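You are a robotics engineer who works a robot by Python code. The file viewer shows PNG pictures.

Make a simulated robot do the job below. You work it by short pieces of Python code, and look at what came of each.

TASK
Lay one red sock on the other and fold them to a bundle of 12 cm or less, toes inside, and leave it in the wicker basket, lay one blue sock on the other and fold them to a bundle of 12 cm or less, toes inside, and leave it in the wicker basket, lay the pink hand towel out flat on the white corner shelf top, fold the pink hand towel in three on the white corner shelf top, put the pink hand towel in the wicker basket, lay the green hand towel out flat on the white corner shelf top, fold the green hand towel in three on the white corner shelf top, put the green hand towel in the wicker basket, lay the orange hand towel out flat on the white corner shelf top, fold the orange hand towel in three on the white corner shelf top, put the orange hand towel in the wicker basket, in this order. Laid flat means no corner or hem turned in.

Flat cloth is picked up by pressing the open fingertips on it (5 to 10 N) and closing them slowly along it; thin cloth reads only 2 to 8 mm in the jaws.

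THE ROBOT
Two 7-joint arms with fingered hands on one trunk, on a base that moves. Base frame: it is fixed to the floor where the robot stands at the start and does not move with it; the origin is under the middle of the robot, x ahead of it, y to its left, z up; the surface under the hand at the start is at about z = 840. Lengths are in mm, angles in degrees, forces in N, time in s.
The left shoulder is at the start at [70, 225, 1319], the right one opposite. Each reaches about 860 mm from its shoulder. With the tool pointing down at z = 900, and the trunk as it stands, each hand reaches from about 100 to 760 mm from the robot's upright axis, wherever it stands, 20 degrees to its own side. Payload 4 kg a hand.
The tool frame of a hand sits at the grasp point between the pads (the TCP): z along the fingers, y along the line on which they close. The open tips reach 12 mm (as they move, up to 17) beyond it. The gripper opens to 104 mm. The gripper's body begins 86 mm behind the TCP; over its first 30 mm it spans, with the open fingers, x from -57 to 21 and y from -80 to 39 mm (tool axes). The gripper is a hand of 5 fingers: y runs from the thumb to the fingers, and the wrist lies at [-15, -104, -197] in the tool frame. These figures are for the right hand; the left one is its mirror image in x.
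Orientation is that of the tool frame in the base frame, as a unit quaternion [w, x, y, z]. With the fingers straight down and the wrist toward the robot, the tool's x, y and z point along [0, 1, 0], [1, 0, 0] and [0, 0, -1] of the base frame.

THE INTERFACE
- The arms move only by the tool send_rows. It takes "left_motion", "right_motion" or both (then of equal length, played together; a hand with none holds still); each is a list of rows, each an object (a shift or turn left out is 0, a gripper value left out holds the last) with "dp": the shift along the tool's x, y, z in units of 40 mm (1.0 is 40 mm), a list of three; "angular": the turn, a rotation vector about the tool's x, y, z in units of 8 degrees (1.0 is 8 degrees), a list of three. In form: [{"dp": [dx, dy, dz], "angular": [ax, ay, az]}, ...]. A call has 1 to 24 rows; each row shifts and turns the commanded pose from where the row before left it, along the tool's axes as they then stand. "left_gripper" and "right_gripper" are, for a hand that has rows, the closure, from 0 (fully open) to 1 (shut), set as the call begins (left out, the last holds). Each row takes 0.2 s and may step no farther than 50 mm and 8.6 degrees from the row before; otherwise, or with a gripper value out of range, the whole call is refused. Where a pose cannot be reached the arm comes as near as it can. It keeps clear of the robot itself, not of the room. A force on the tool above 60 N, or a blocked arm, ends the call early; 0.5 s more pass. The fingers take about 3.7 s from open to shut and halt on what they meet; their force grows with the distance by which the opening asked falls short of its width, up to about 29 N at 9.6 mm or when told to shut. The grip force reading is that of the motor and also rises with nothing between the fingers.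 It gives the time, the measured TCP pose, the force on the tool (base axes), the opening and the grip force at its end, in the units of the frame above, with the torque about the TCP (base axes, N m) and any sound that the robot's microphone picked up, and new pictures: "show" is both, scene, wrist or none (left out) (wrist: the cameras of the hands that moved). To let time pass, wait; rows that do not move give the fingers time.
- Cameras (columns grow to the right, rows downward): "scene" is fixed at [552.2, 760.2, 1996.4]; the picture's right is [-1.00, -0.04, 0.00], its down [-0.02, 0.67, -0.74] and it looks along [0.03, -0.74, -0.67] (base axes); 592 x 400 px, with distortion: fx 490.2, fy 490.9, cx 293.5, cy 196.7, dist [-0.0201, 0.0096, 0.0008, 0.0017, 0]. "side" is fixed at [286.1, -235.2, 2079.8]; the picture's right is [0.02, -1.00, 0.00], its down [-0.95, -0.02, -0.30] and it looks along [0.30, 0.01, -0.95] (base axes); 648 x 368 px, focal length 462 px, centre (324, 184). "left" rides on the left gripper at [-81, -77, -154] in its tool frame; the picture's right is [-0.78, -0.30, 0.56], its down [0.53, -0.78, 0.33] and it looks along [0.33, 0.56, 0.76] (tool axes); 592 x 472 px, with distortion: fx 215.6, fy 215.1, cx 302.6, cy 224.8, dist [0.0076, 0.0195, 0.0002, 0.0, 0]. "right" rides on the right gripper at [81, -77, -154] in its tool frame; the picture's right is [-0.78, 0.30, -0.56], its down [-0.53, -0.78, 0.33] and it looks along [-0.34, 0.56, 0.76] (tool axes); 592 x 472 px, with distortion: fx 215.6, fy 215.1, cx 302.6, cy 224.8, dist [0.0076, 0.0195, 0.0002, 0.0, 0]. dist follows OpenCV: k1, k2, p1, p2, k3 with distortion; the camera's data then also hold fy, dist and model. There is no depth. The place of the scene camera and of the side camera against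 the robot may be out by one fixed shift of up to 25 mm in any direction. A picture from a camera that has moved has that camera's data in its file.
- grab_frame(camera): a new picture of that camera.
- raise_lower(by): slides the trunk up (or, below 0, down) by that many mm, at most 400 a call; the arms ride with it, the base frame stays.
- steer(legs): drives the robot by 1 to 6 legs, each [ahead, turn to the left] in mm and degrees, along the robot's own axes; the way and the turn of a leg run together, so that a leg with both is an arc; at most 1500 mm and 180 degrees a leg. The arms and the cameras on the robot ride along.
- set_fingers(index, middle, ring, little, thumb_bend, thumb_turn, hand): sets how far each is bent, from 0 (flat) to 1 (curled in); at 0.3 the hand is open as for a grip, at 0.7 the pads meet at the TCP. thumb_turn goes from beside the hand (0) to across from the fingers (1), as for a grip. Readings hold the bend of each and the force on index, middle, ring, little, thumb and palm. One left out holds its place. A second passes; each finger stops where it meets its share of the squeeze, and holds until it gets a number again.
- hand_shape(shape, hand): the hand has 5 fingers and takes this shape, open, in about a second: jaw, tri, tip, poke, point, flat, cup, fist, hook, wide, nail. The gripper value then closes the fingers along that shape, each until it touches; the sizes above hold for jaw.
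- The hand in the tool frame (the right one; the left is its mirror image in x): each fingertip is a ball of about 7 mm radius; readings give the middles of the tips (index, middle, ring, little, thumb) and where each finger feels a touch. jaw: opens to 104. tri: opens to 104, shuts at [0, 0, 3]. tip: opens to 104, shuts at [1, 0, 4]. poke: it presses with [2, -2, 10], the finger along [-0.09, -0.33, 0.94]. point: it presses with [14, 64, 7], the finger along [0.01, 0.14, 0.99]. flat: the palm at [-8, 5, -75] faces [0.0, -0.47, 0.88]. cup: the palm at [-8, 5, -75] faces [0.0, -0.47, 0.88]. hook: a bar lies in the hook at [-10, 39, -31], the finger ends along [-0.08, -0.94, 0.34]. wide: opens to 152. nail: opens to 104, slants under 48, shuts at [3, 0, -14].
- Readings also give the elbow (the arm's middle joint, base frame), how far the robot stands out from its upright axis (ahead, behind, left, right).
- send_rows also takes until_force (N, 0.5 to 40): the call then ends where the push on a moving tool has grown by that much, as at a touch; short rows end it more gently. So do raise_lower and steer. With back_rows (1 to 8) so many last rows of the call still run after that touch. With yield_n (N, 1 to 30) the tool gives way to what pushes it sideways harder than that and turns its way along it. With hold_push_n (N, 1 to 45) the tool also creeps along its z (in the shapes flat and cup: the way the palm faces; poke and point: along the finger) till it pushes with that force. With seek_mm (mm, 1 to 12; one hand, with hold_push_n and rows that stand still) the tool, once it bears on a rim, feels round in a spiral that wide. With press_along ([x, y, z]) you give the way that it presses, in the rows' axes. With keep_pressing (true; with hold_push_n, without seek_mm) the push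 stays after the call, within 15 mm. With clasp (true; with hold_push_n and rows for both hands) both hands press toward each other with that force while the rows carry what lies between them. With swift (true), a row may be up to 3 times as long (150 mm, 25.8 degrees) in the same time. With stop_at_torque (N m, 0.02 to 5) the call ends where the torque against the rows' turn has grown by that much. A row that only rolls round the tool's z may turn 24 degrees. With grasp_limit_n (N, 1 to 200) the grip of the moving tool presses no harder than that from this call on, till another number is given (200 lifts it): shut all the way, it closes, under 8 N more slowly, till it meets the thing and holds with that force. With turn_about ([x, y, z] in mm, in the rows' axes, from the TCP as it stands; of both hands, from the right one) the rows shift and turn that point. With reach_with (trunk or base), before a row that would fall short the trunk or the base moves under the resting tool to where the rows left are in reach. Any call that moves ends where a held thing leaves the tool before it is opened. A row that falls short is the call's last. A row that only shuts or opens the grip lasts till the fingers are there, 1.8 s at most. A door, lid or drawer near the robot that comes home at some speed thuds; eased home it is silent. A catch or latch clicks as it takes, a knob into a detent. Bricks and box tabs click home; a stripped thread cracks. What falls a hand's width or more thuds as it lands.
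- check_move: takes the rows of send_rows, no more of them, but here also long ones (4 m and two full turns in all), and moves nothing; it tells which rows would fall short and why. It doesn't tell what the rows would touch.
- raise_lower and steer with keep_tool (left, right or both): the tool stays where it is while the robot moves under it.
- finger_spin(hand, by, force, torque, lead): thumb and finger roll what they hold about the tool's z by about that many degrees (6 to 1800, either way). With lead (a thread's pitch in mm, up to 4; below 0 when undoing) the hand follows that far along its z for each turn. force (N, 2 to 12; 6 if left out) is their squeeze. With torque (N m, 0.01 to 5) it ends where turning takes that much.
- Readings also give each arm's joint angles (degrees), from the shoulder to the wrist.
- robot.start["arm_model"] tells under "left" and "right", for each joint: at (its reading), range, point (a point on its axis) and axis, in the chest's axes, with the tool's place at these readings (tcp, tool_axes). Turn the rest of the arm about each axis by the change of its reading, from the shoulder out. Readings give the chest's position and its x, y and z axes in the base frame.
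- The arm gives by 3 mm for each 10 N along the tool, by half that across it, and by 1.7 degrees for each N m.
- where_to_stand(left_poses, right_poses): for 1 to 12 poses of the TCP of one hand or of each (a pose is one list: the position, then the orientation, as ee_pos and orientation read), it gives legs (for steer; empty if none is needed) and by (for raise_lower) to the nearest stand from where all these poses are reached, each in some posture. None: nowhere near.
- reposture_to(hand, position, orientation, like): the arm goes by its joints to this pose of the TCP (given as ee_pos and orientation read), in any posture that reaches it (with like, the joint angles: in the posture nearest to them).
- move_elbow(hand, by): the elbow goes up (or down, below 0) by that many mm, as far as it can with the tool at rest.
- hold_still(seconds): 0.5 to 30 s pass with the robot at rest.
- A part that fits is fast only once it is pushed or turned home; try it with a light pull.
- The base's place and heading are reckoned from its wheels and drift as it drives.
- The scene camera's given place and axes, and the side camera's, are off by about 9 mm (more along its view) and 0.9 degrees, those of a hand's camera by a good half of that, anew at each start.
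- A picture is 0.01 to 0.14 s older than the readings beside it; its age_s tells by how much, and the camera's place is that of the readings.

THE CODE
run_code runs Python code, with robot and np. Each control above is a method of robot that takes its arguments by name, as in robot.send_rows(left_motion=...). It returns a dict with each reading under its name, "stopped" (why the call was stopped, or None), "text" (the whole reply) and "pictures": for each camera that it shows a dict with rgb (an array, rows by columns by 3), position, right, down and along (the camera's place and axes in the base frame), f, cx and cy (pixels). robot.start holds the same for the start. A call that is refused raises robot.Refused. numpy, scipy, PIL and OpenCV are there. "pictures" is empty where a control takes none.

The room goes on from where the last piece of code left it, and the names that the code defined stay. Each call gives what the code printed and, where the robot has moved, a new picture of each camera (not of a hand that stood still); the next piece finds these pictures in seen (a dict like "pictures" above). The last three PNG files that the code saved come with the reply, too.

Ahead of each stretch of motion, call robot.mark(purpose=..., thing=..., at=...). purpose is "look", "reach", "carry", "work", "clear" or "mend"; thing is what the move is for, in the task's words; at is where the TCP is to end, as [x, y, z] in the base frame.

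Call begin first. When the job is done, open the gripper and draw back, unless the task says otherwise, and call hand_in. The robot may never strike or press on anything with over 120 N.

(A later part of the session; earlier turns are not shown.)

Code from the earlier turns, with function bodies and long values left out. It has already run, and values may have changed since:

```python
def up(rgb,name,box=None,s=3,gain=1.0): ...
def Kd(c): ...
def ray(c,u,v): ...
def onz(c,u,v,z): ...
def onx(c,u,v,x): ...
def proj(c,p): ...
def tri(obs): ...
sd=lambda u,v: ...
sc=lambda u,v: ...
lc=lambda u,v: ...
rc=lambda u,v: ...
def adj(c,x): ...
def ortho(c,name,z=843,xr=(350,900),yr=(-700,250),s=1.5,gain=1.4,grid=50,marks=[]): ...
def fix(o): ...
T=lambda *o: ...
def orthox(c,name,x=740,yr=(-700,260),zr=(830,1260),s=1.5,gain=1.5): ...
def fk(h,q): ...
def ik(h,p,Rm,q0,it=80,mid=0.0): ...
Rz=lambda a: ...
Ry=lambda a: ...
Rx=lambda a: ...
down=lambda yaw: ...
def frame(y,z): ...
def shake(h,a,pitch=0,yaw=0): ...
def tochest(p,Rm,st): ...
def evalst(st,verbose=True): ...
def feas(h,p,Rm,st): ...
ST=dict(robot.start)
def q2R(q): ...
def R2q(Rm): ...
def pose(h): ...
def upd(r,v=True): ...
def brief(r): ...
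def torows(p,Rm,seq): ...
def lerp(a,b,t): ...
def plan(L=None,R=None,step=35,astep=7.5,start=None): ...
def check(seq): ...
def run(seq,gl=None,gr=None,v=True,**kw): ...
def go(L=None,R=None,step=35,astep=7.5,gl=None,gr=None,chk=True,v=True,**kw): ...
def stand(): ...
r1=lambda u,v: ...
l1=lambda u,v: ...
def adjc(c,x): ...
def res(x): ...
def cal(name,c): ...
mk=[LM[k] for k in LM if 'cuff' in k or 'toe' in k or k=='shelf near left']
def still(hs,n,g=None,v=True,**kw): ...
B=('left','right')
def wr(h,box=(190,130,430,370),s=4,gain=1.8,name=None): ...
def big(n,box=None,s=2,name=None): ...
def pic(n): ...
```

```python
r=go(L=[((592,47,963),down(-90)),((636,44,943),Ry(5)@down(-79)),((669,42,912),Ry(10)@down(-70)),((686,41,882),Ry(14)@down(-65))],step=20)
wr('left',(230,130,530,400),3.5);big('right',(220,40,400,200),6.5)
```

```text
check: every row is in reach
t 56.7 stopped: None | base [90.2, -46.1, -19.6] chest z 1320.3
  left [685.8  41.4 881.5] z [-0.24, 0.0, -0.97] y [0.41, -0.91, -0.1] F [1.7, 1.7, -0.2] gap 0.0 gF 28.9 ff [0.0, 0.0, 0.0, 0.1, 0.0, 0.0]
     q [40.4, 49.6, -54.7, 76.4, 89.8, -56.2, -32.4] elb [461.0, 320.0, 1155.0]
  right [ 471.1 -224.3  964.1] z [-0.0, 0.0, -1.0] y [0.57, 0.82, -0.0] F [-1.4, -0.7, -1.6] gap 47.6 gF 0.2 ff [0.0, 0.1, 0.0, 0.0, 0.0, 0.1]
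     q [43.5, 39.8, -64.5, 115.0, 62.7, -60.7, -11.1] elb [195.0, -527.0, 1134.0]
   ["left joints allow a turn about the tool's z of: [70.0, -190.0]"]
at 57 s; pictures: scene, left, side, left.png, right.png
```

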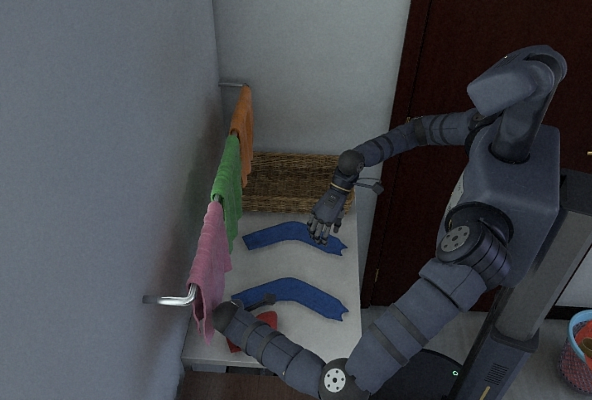

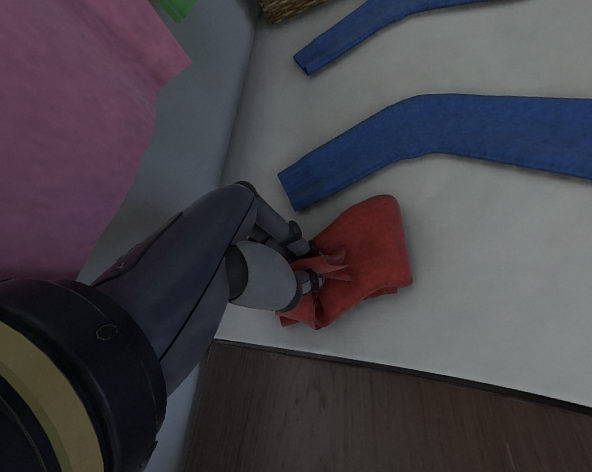

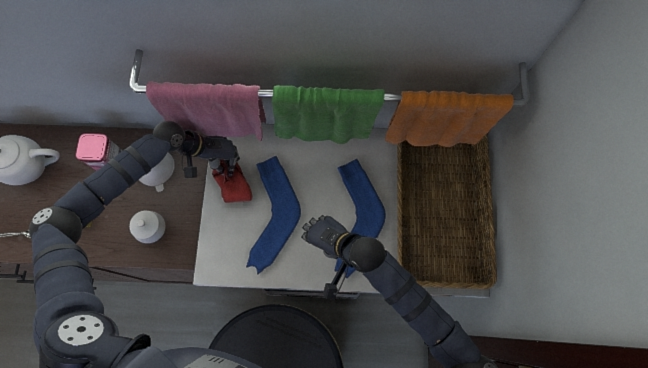

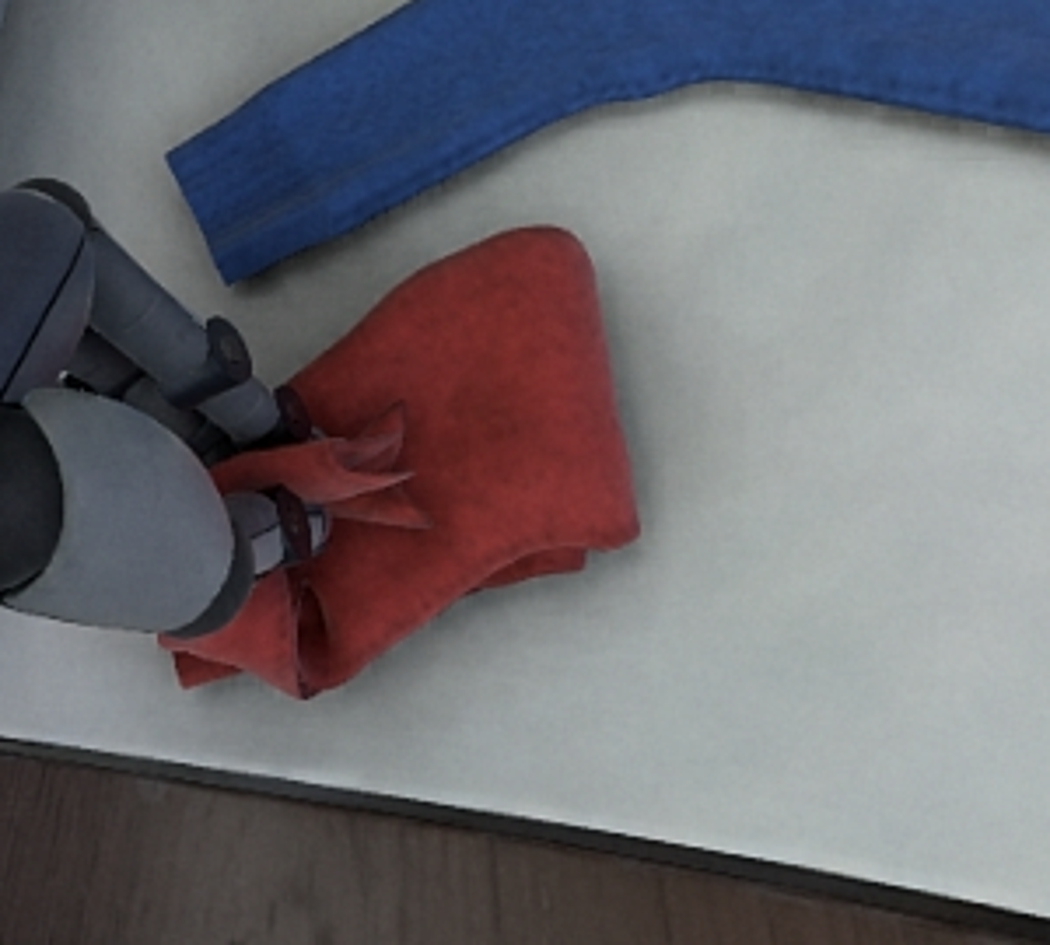

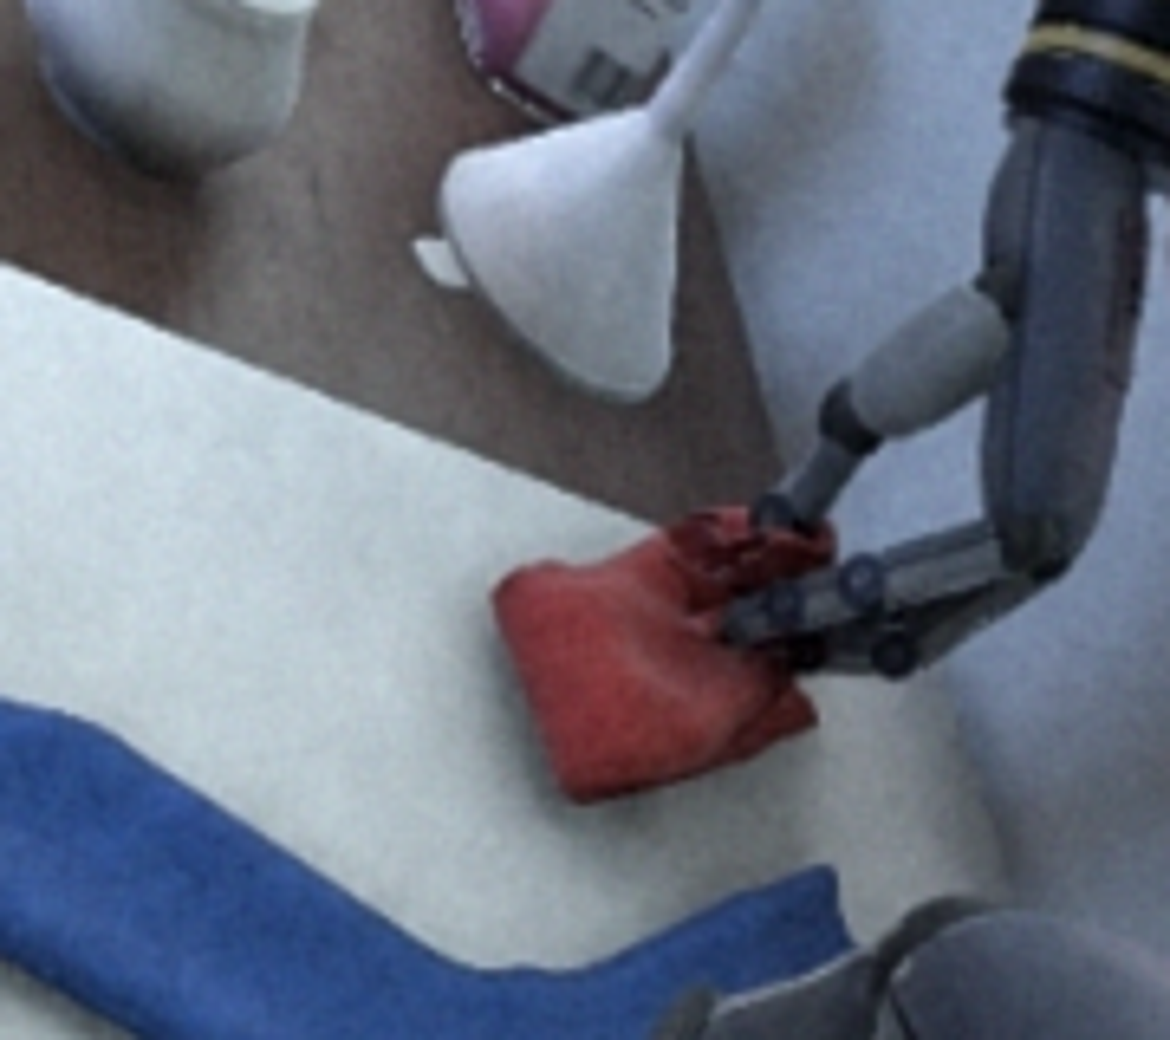

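```python
r=go(L=[((681,38,872),Ry(10)@down(-65))],step=8,v=False)
r=still(['left'],4,.6,v=False)
r=go(L=[((683,39,915),Ry(5)@down(-65)),((660,25,945),down(-68))],step=[15,22])
cl=pic('left');ortho(cl,'o1.png',z=858,xr=(560,790),yr=(-80,130),s=4.5,gain=2,grid=20)
wr('left',(230,170,500,440),4);big('right',(220,40,400,200),6.5)
```

```text
check: every row is in reach
check: every row is in reach
t 61.3 stopped: None | base [90.2, -46.1, -19.6] chest z 1320.3
  left [659.8  25.7 945.2] z [0.01, 0.0, -1.0] y [0.38, -0.93, 0.0] F [1.6, 0.5, -0.4] gap 42.8 gF 0.1 ff [0.0, 0.0, 0.0, 0.0, 0.1, 0.1]
     q [37.5, 59.6, -53.5, 101.0, 75.3, -48.1, -18.5] elb [439.0, 366.0, 1184.0]
  right [ 470.5 -224.2  964.4] z [-0.0, 0.0, -1.0] y [0.57, 0.82, 0.0] F [-1.7, -0.9, -1.3] gap 47.6 gF 0.1 ff [0.1, 0.0, 0.0, 0.0, 0.0, 0.0]
     q [43.5, 39.8, -64.5, 115.0, 62.7, -60.7, -11.2] elb [195.0, -527.0, 1134.0]
   ["left joints allow a turn about the tool's z of: [160.0, -170.0]"]
at 64 s; pictures: scene, left, side, o1.png, left.png, right.png
```

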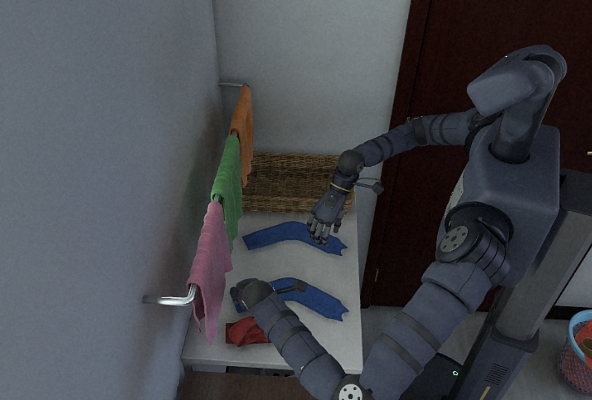

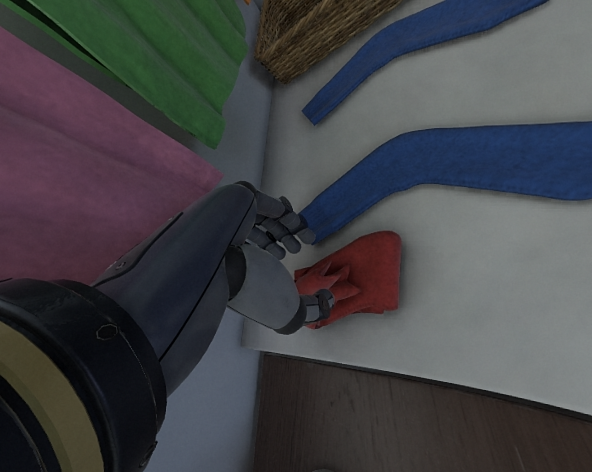

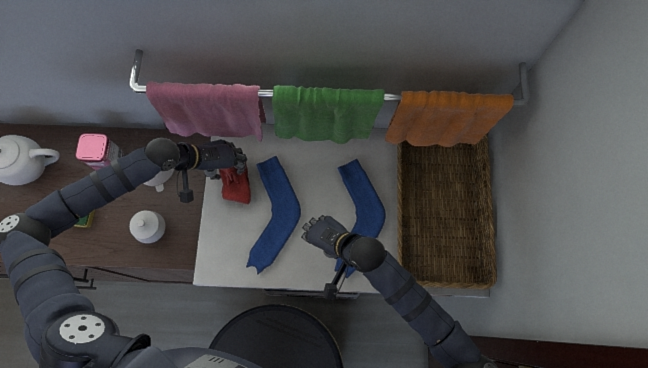

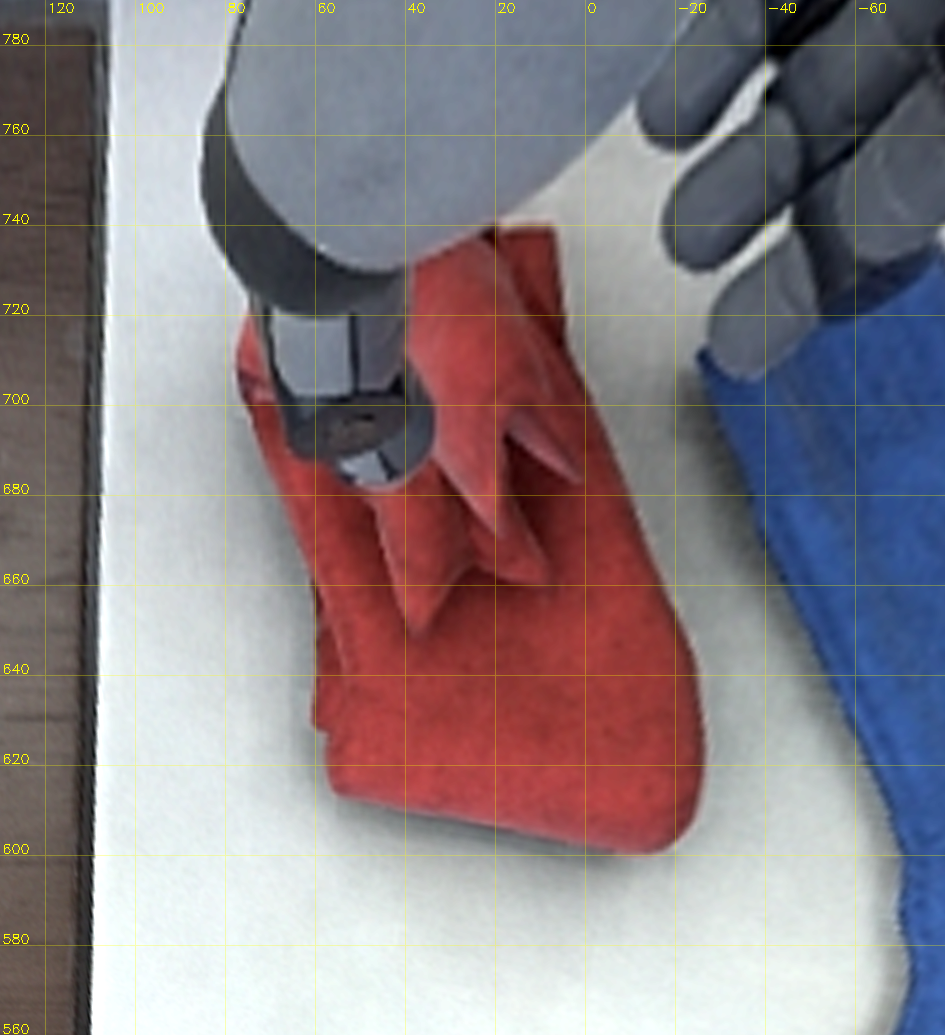

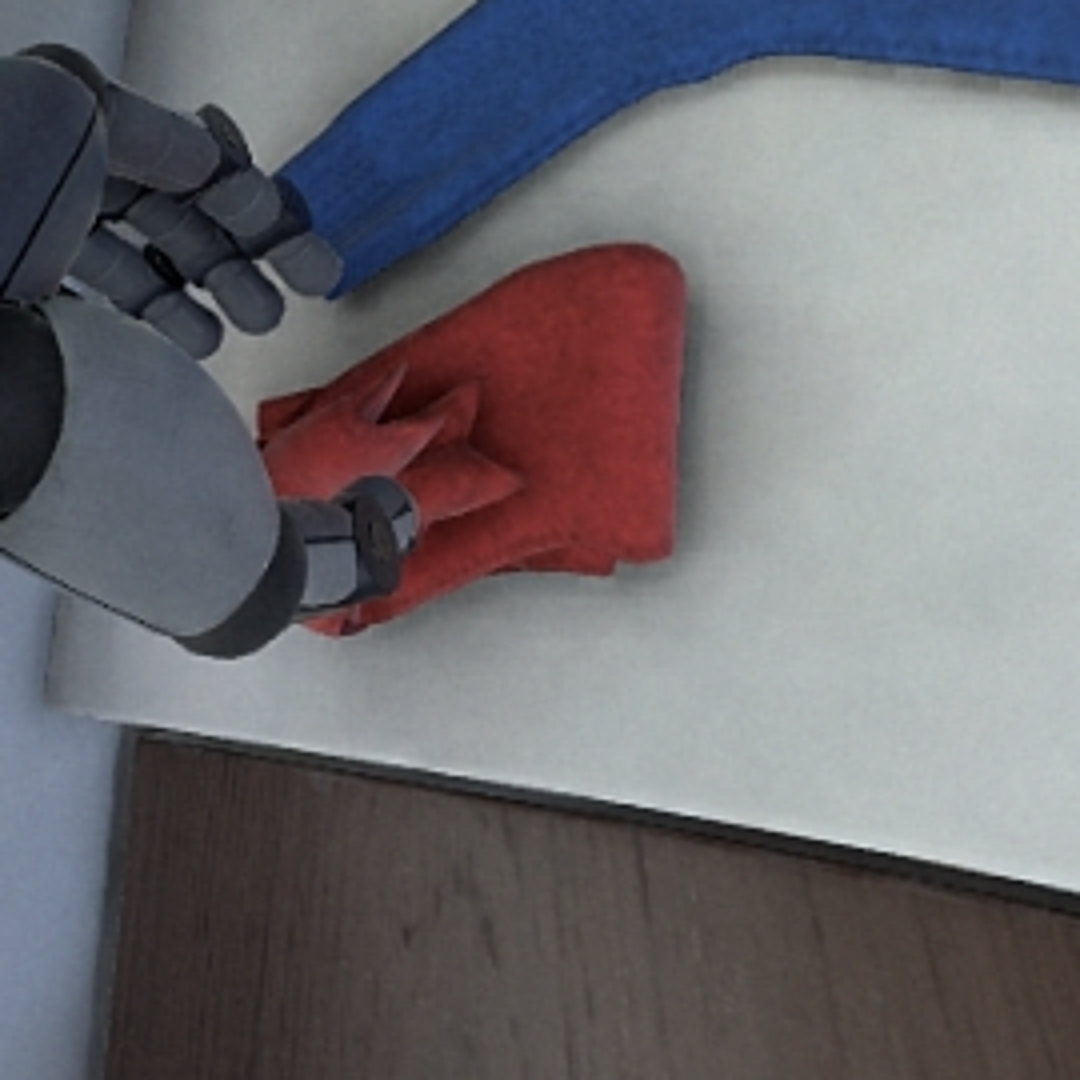

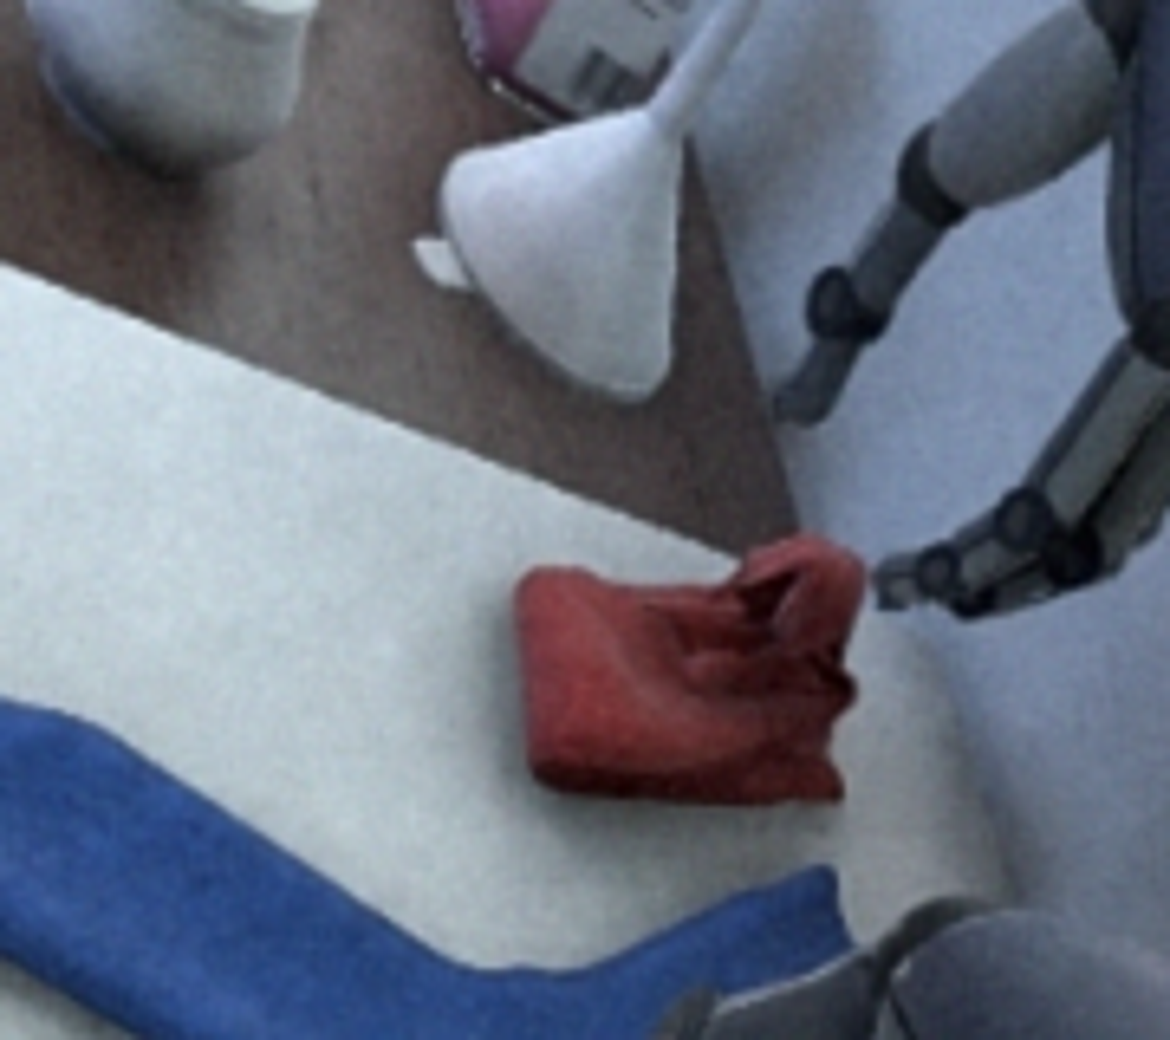

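```python
robot.mark(purpose='reach',thing='red socks',at=[617,14,854])
r=go(L=[((622,15,905),down(-15)),((617,14,872),down(-4))],step=[25,18],gl=.66,v=False)
r=still(['left'],12,None,hold_push_n=6)
wr('left');big('right',(220,40,400,200),6.5)
```

```text
check: every row is in reach
t 69.0 stopped: None | base [90.2, -46.1, -19.6] chest z 1320.2
  left [618.   13.2 859.3] z [-0.0, -0.01, -1.0] y [1.0, -0.07, -0.0] F [0.2, 1.0, 5.1] gap 36.2 gF 0.0 ff [0.0, 0.0, 0.0, 0.0, 0.0, 0.1]
     q [17.0, 42.8, -48.2, 109.7, 6.4, -72.6, 69.9] elb [386.0, 318.0, 1083.0]
  right [ 470.3 -224.2  964.4] z [-0.0, 0.0, -1.0] y [0.57, 0.82, 0.0] F [-1.7, -1.4, -2.0] gap 47.6 gF 0.0 ff [0.1, 0.0, 0.0, 0.0, 0.0, 0.0]
     q [43.5, 39.8, -64.5, 115.0, 62.7, -60.7, -11.2] elb [195.0, -527.0, 1134.0]
   ["left joints allow a turn about the tool's z of: [230.0, -90.0]"]
at 69 s; pictures: scene, left, side, left.png, right.png
```

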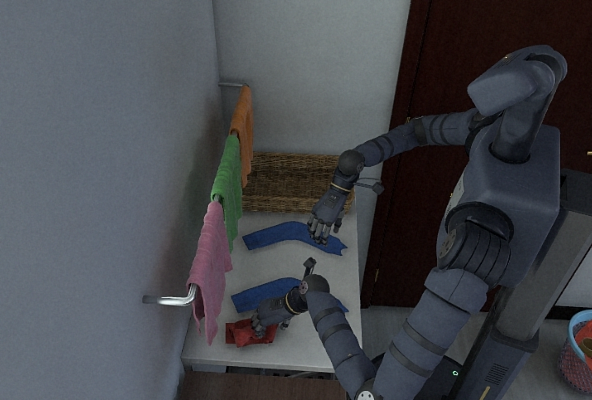

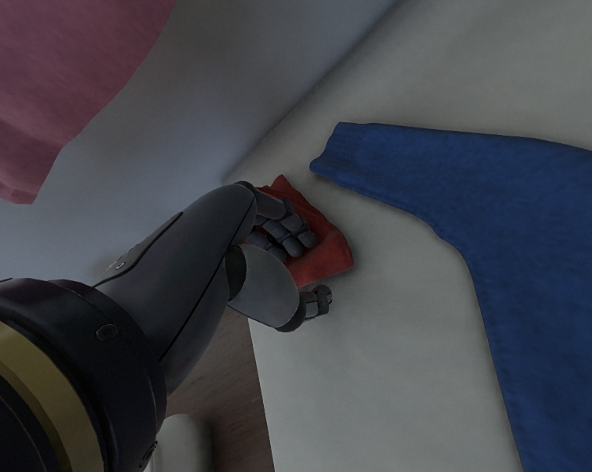

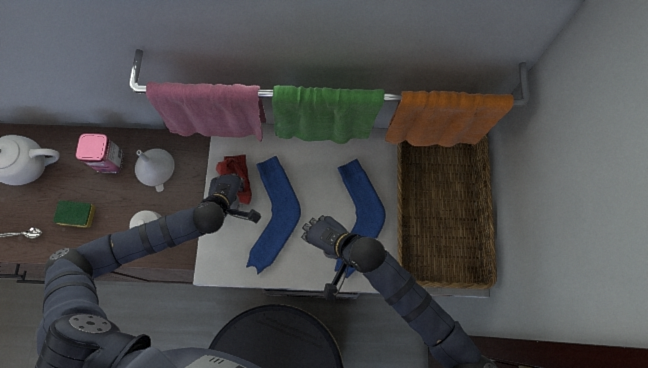

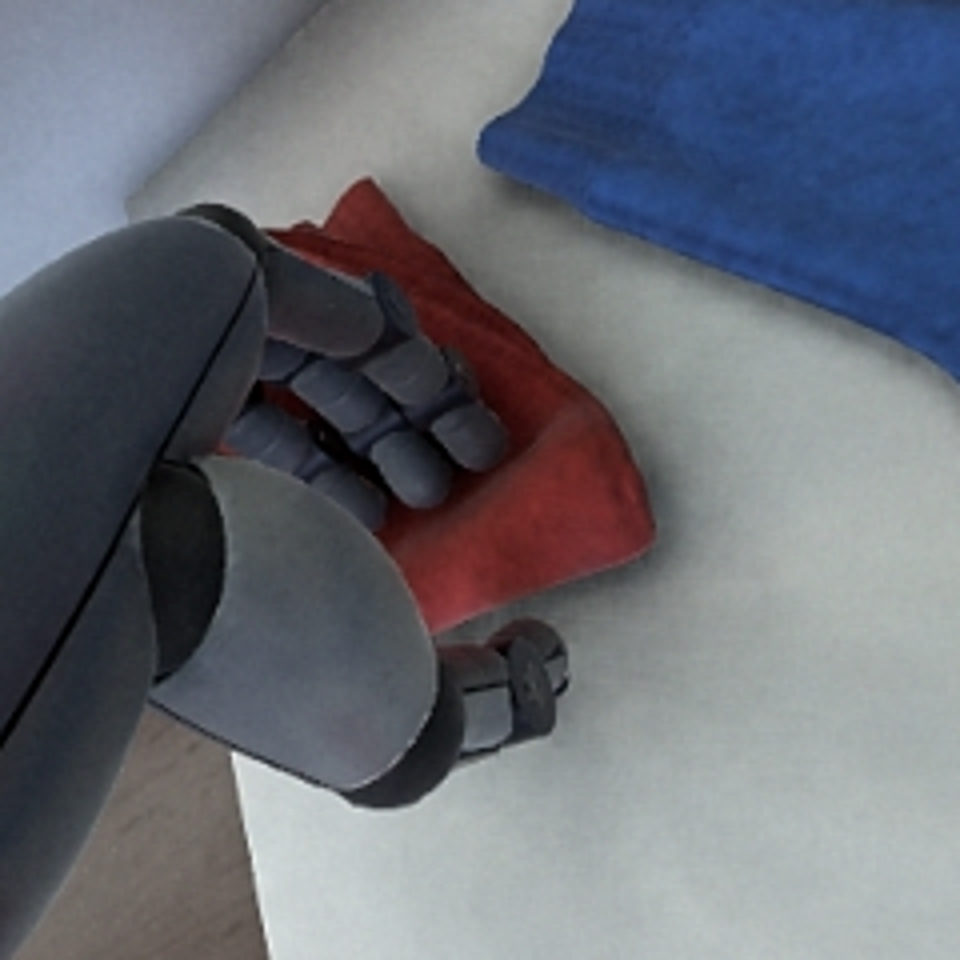

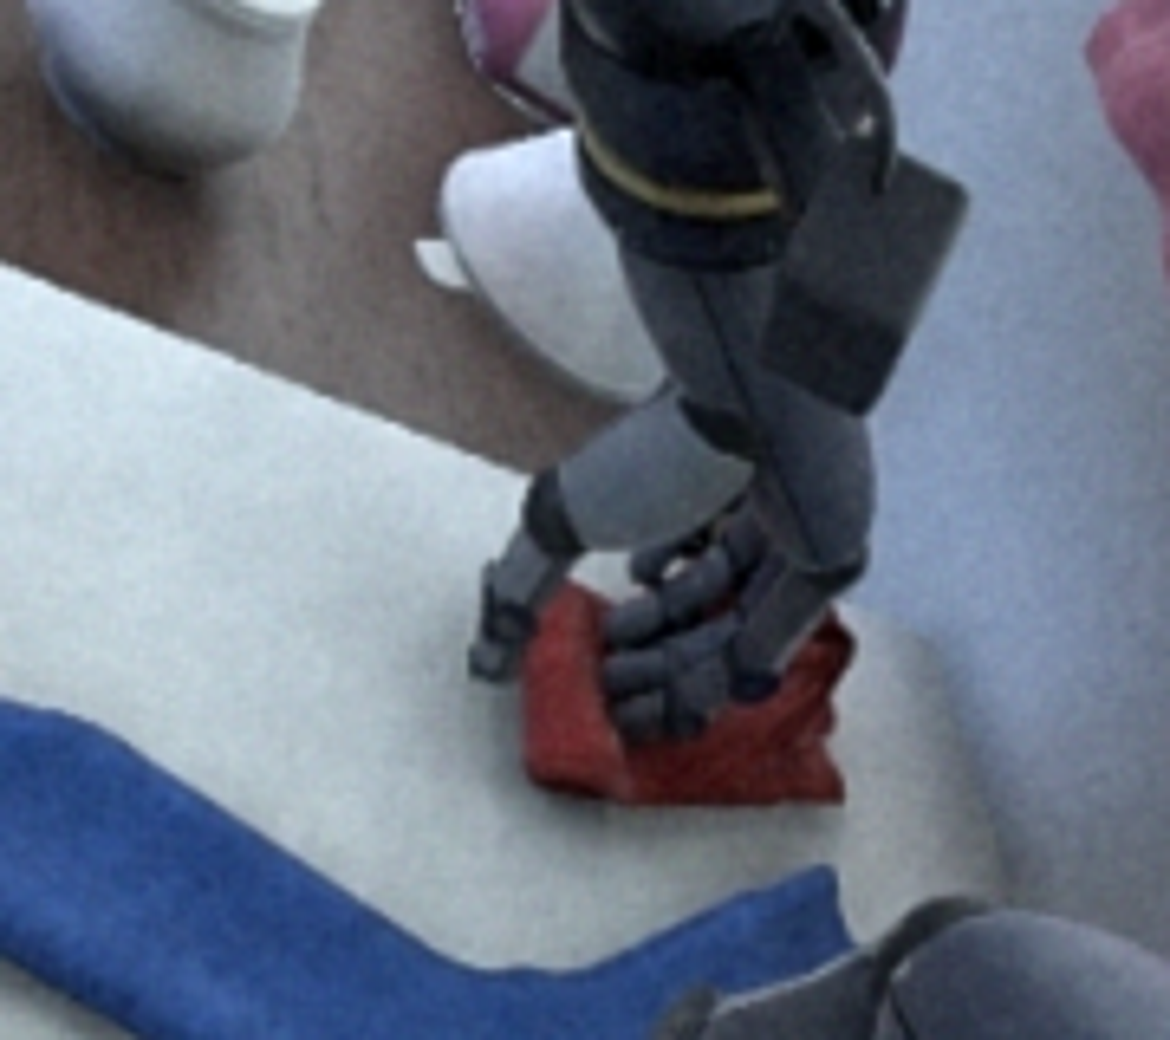

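```python
r=still(['left'],9,1.0,hold_push_n=6,v=False)
print(ST['left_fingertips'],ST['left_finger_gap'])
robot.mark(purpose='work',thing='red socks',at=[560,45,905])
r=go(L=[((600,17,868),down(-2)),((520,36,868),down(-2)),((462,38,868),down(0))],step=[12,22,22])
big('right',(140,20,400,220),4.5);big('side',(170,140,310,300),6)
```

```text
[[-6.7, 4.8, 5.6], [7.4, 4.8, 4.0], [27.9, -0.5, 0.3], [42.3, 1.1, -12.1], [0.2, -7.6, 4.6]] 0.0
check: every row is in reach
t 74.9 stopped: None | base [90.2, -46.1, -19.6] chest z 1319.8
  left [460.8  38.8 865.4] z [0.0, -0.0, -1.0] y [1.0, -0.01, 0.0] F [0.3, 1.6, -0.2] gap 0.0 gF 28.5 ff [0.0, 0.0, 0.0, 0.0, 0.1, 0.0]
     q [-2.8, 46.6, -53.3, 131.6, -13.8, -85.4, 84.2] elb [310.0, 361.0, 1081.0]
  right [ 470.4 -224.1  964.5] z [-0.0, 0.0, -1.0] y [0.57, 0.82, 0.0] F [-2.4, -1.7, -1.9] gap 47.6 gF 0.1 ff [0.1, 0.0, 0.0, 0.0, 0.1, 0.0]
     q [43.6, 39.8, -64.5, 115.0, 62.7, -60.8, -11.1] elb [195.0, -528.0, 1134.0]
   ["left joints allow a turn about the tool's z of: [310.0, -70.0]"]
at 75 s; pictures: scene, left, side, right.png, side.png
```

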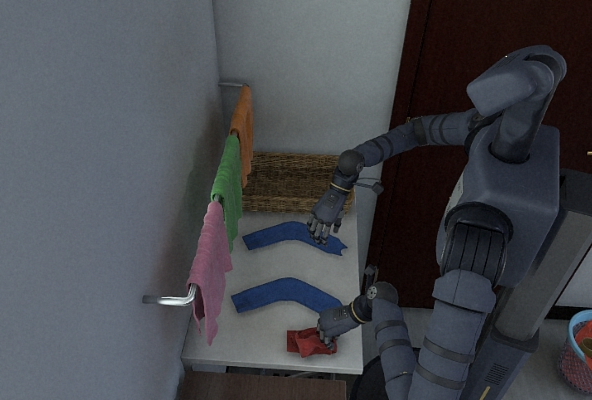

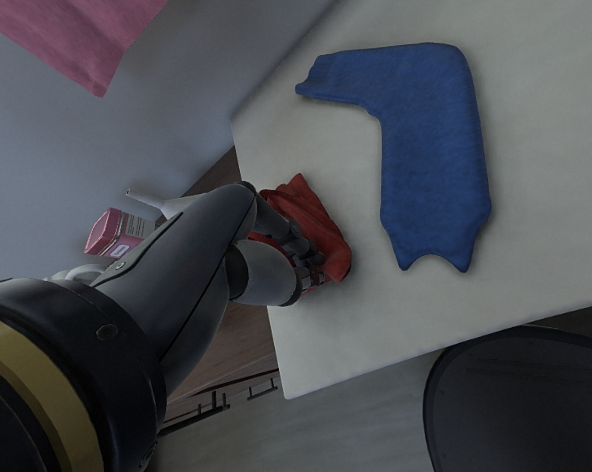

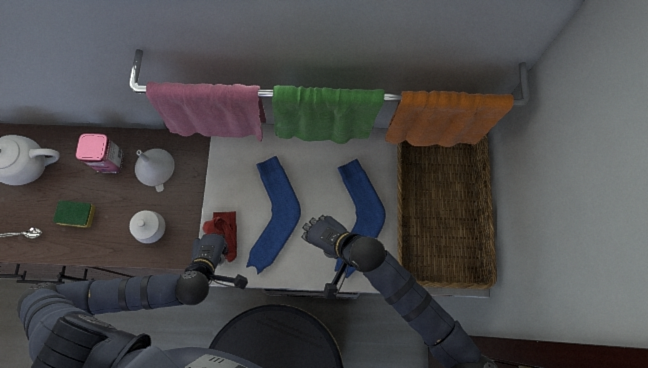

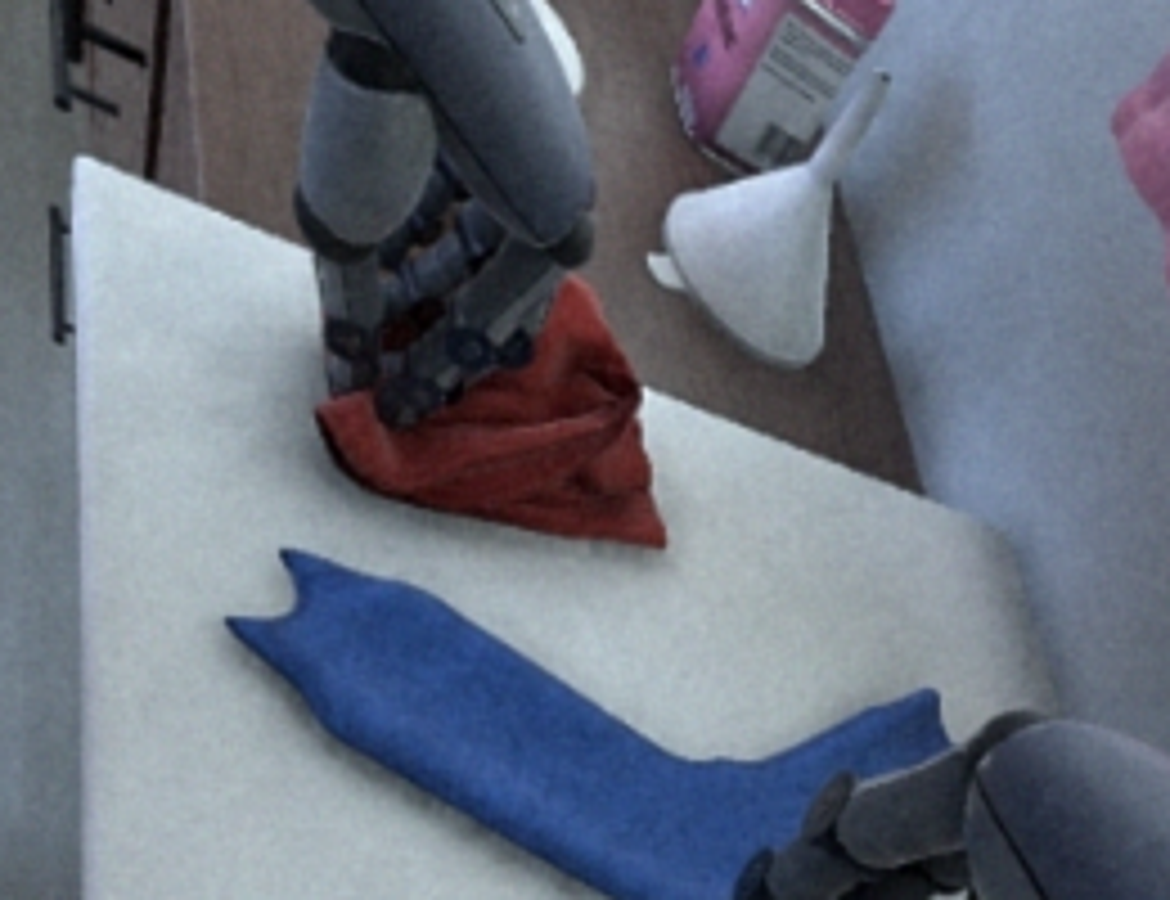

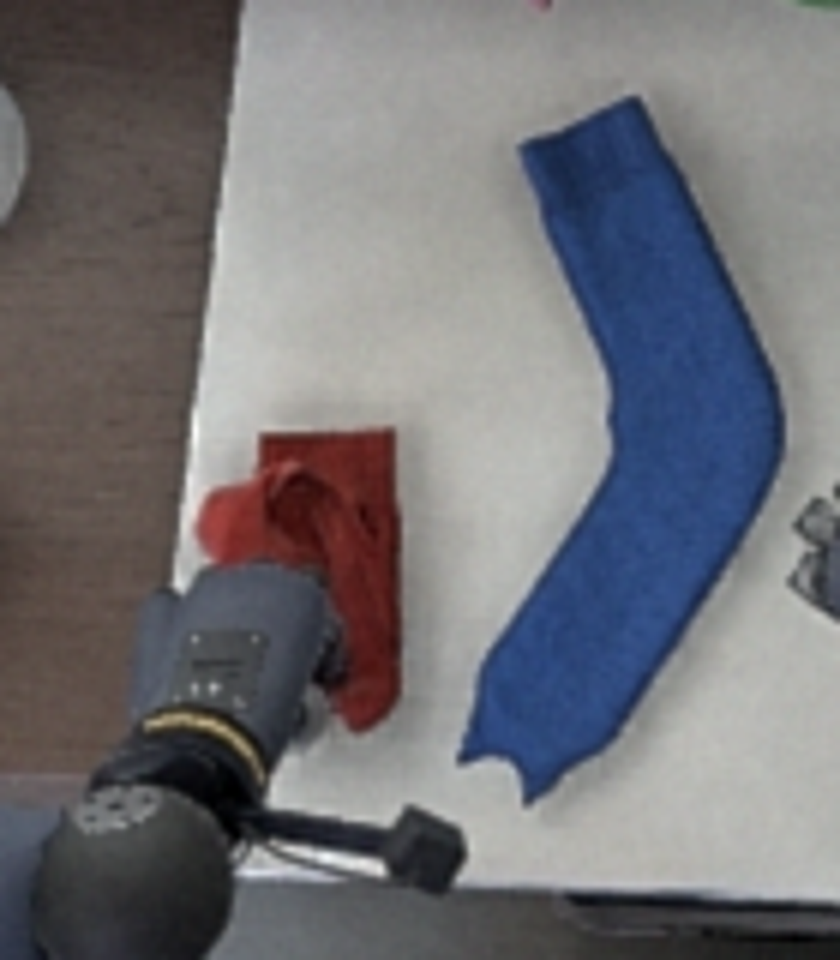

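```python
r=go(L=[((466,40,890),Ry(12)@down(0)),((485,44,918),Ry(32)@down(2))],step=12)
big('right',(160,30,360,190),6);big('scene',(270,300,360,370),12);big('side',(190,190,270,290),10)
```

```text
check: every row is in reach
t 76.9 stopped: None | base [90.2, -46.1, -19.6] chest z 1320.4
  left [486.9  43.7 917.4] z [-0.53, 0.01, -0.85] y [0.85, 0.04, -0.53] F [2.0, 0.4, 1.2] gap 0.0 gF 29.1 ff [0.1, 0.1, 0.0, 0.0, 0.1, 0.1]
     q [14.5, 45.7, -37.0, 123.9, 40.7, -101.2, 69.8] elb [381.0, 335.0, 1093.0]
  right [ 471.1 -224.3  964.1] z [-0.0, 0.0, -1.0] y [0.57, 0.82, -0.0] F [-3.2, -1.4, -1.7] gap 47.6 gF 0.0 ff [0.1, 0.0, 0.0, 0.1, 0.1, 0.1]
     q [43.5, 39.8, -64.5, 115.0, 62.7, -60.7, -11.2] elb [195.0, -527.0, 1134.0]
   ["left joints allow a turn about the tool's z of: [230.0, -100.0]"]
at 77 s; pictures: scene, left, side, right.png, scene.png, side.png
```

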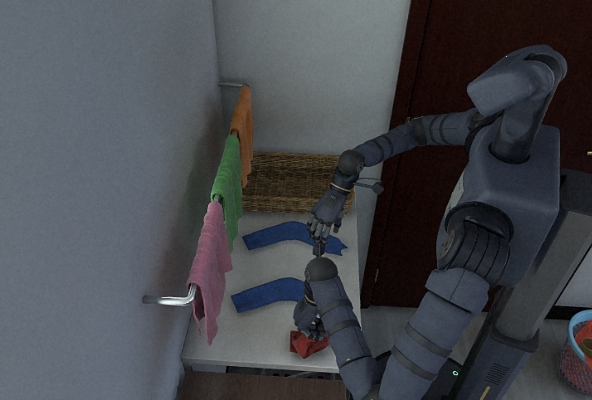

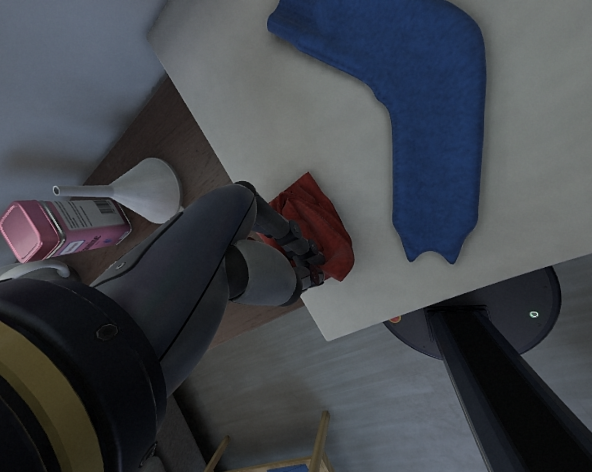

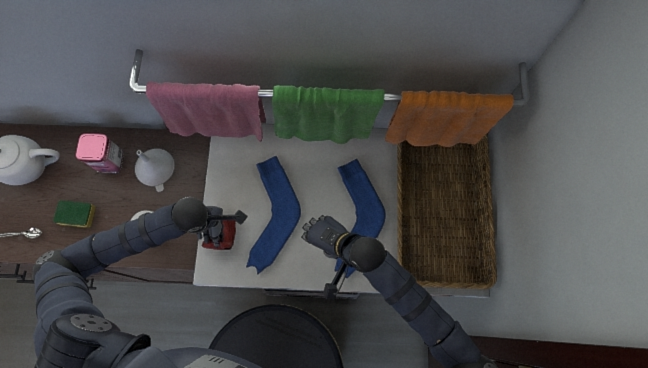

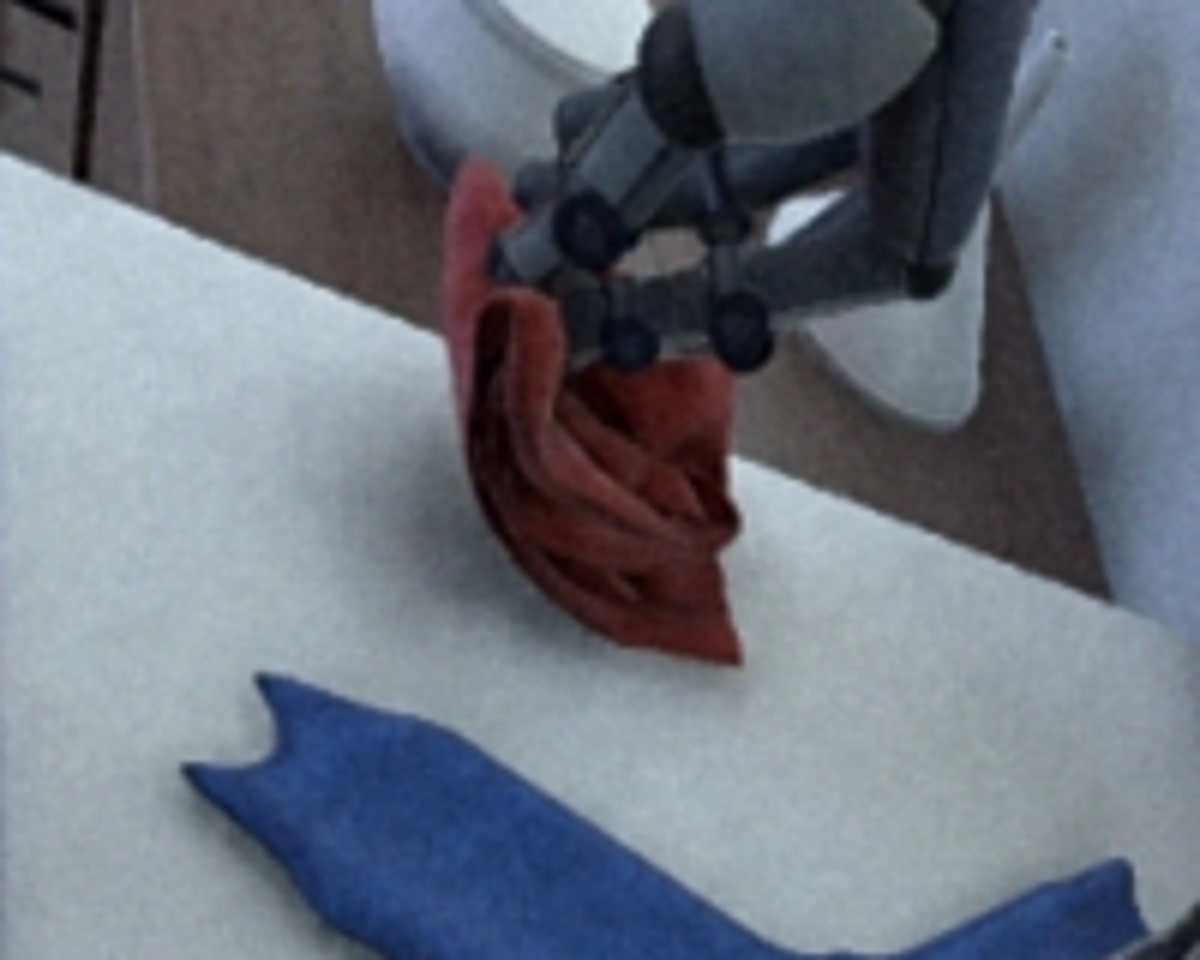

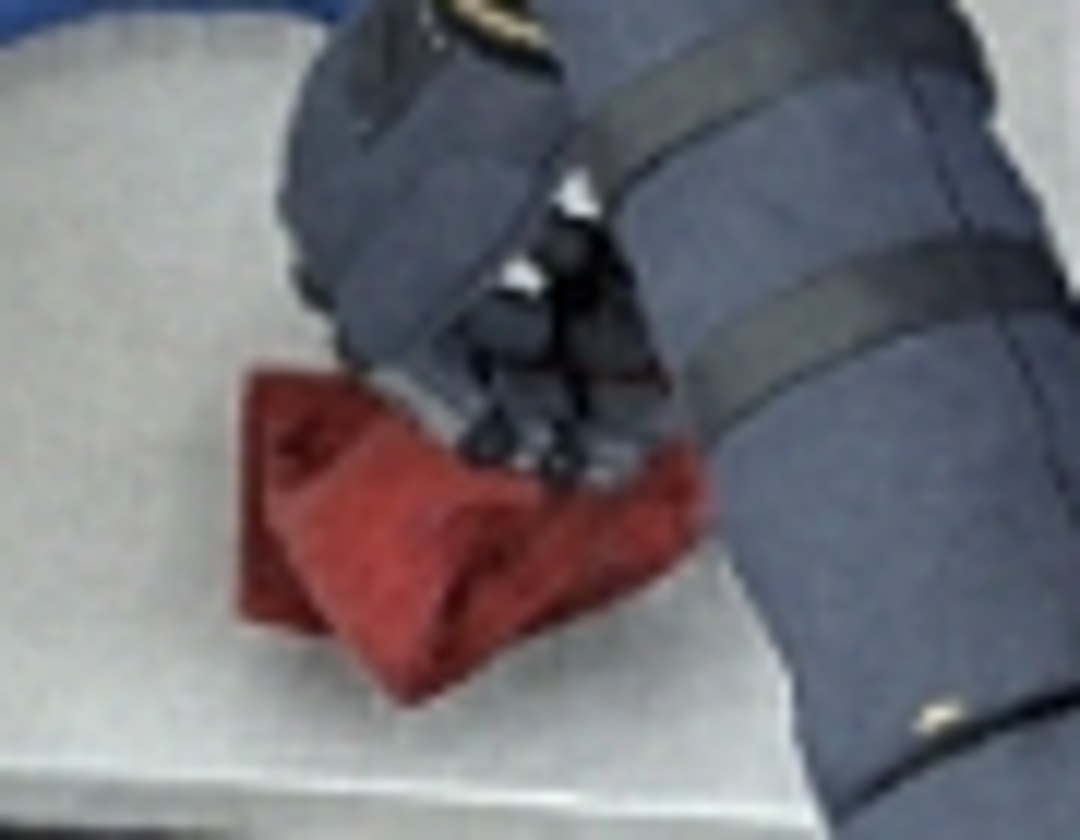

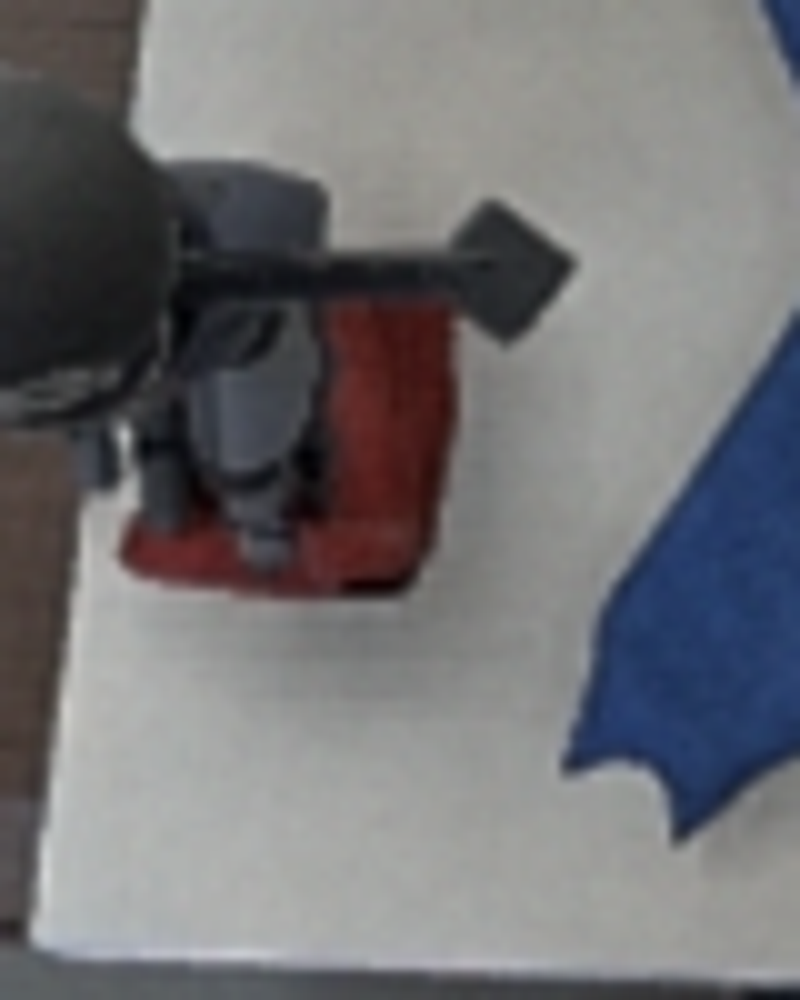

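```python
r=go(L=[((515,50,925),Ry(48)@down(2)),((542,55,916),Ry(60)@down(2)),((556,57,900),Ry(64)@down(2))],step=12)
big('right',(160,30,360,190),6);big('scene',(270,300,360,370),12);wr('left')
```

```text
check: every row is in reach
t 79.2 stopped: None | base [90.2, -46.1, -19.6] chest z 1320.3
  left [556.1  56.5 899.3] z [-0.9, -0.0, -0.44] y [0.44, 0.03, -0.9] F [1.0, 2.3, -0.3] gap 0.0 gF 28.9 ff [0.1, 0.0, 0.0, 0.1, 0.0, 0.0]
     q [36.8, 39.5, -46.8, 79.0, 70.8, -105.2, 48.3] elb [459.0, 276.0, 1117.0]
  right [ 471.1 -224.5  964. ] z [-0.0, 0.0, -1.0] y [0.57, 0.82, 0.0] F [-2.8, -0.7, -1.4] gap 47.6 gF 0.0 ff [0.0, 0.0, 0.0, 0.1, 0.1, 0.0]
     q [43.5, 39.8, -64.5, 115.0, 62.7, -60.7, -11.1] elb [195.0, -527.0, 1134.0]
   ["left joints allow a turn about the tool's z of: [100.0, -80.0]"]
at 81 s; pictures: scene, left, side, right.png, scene.png, left.png
```

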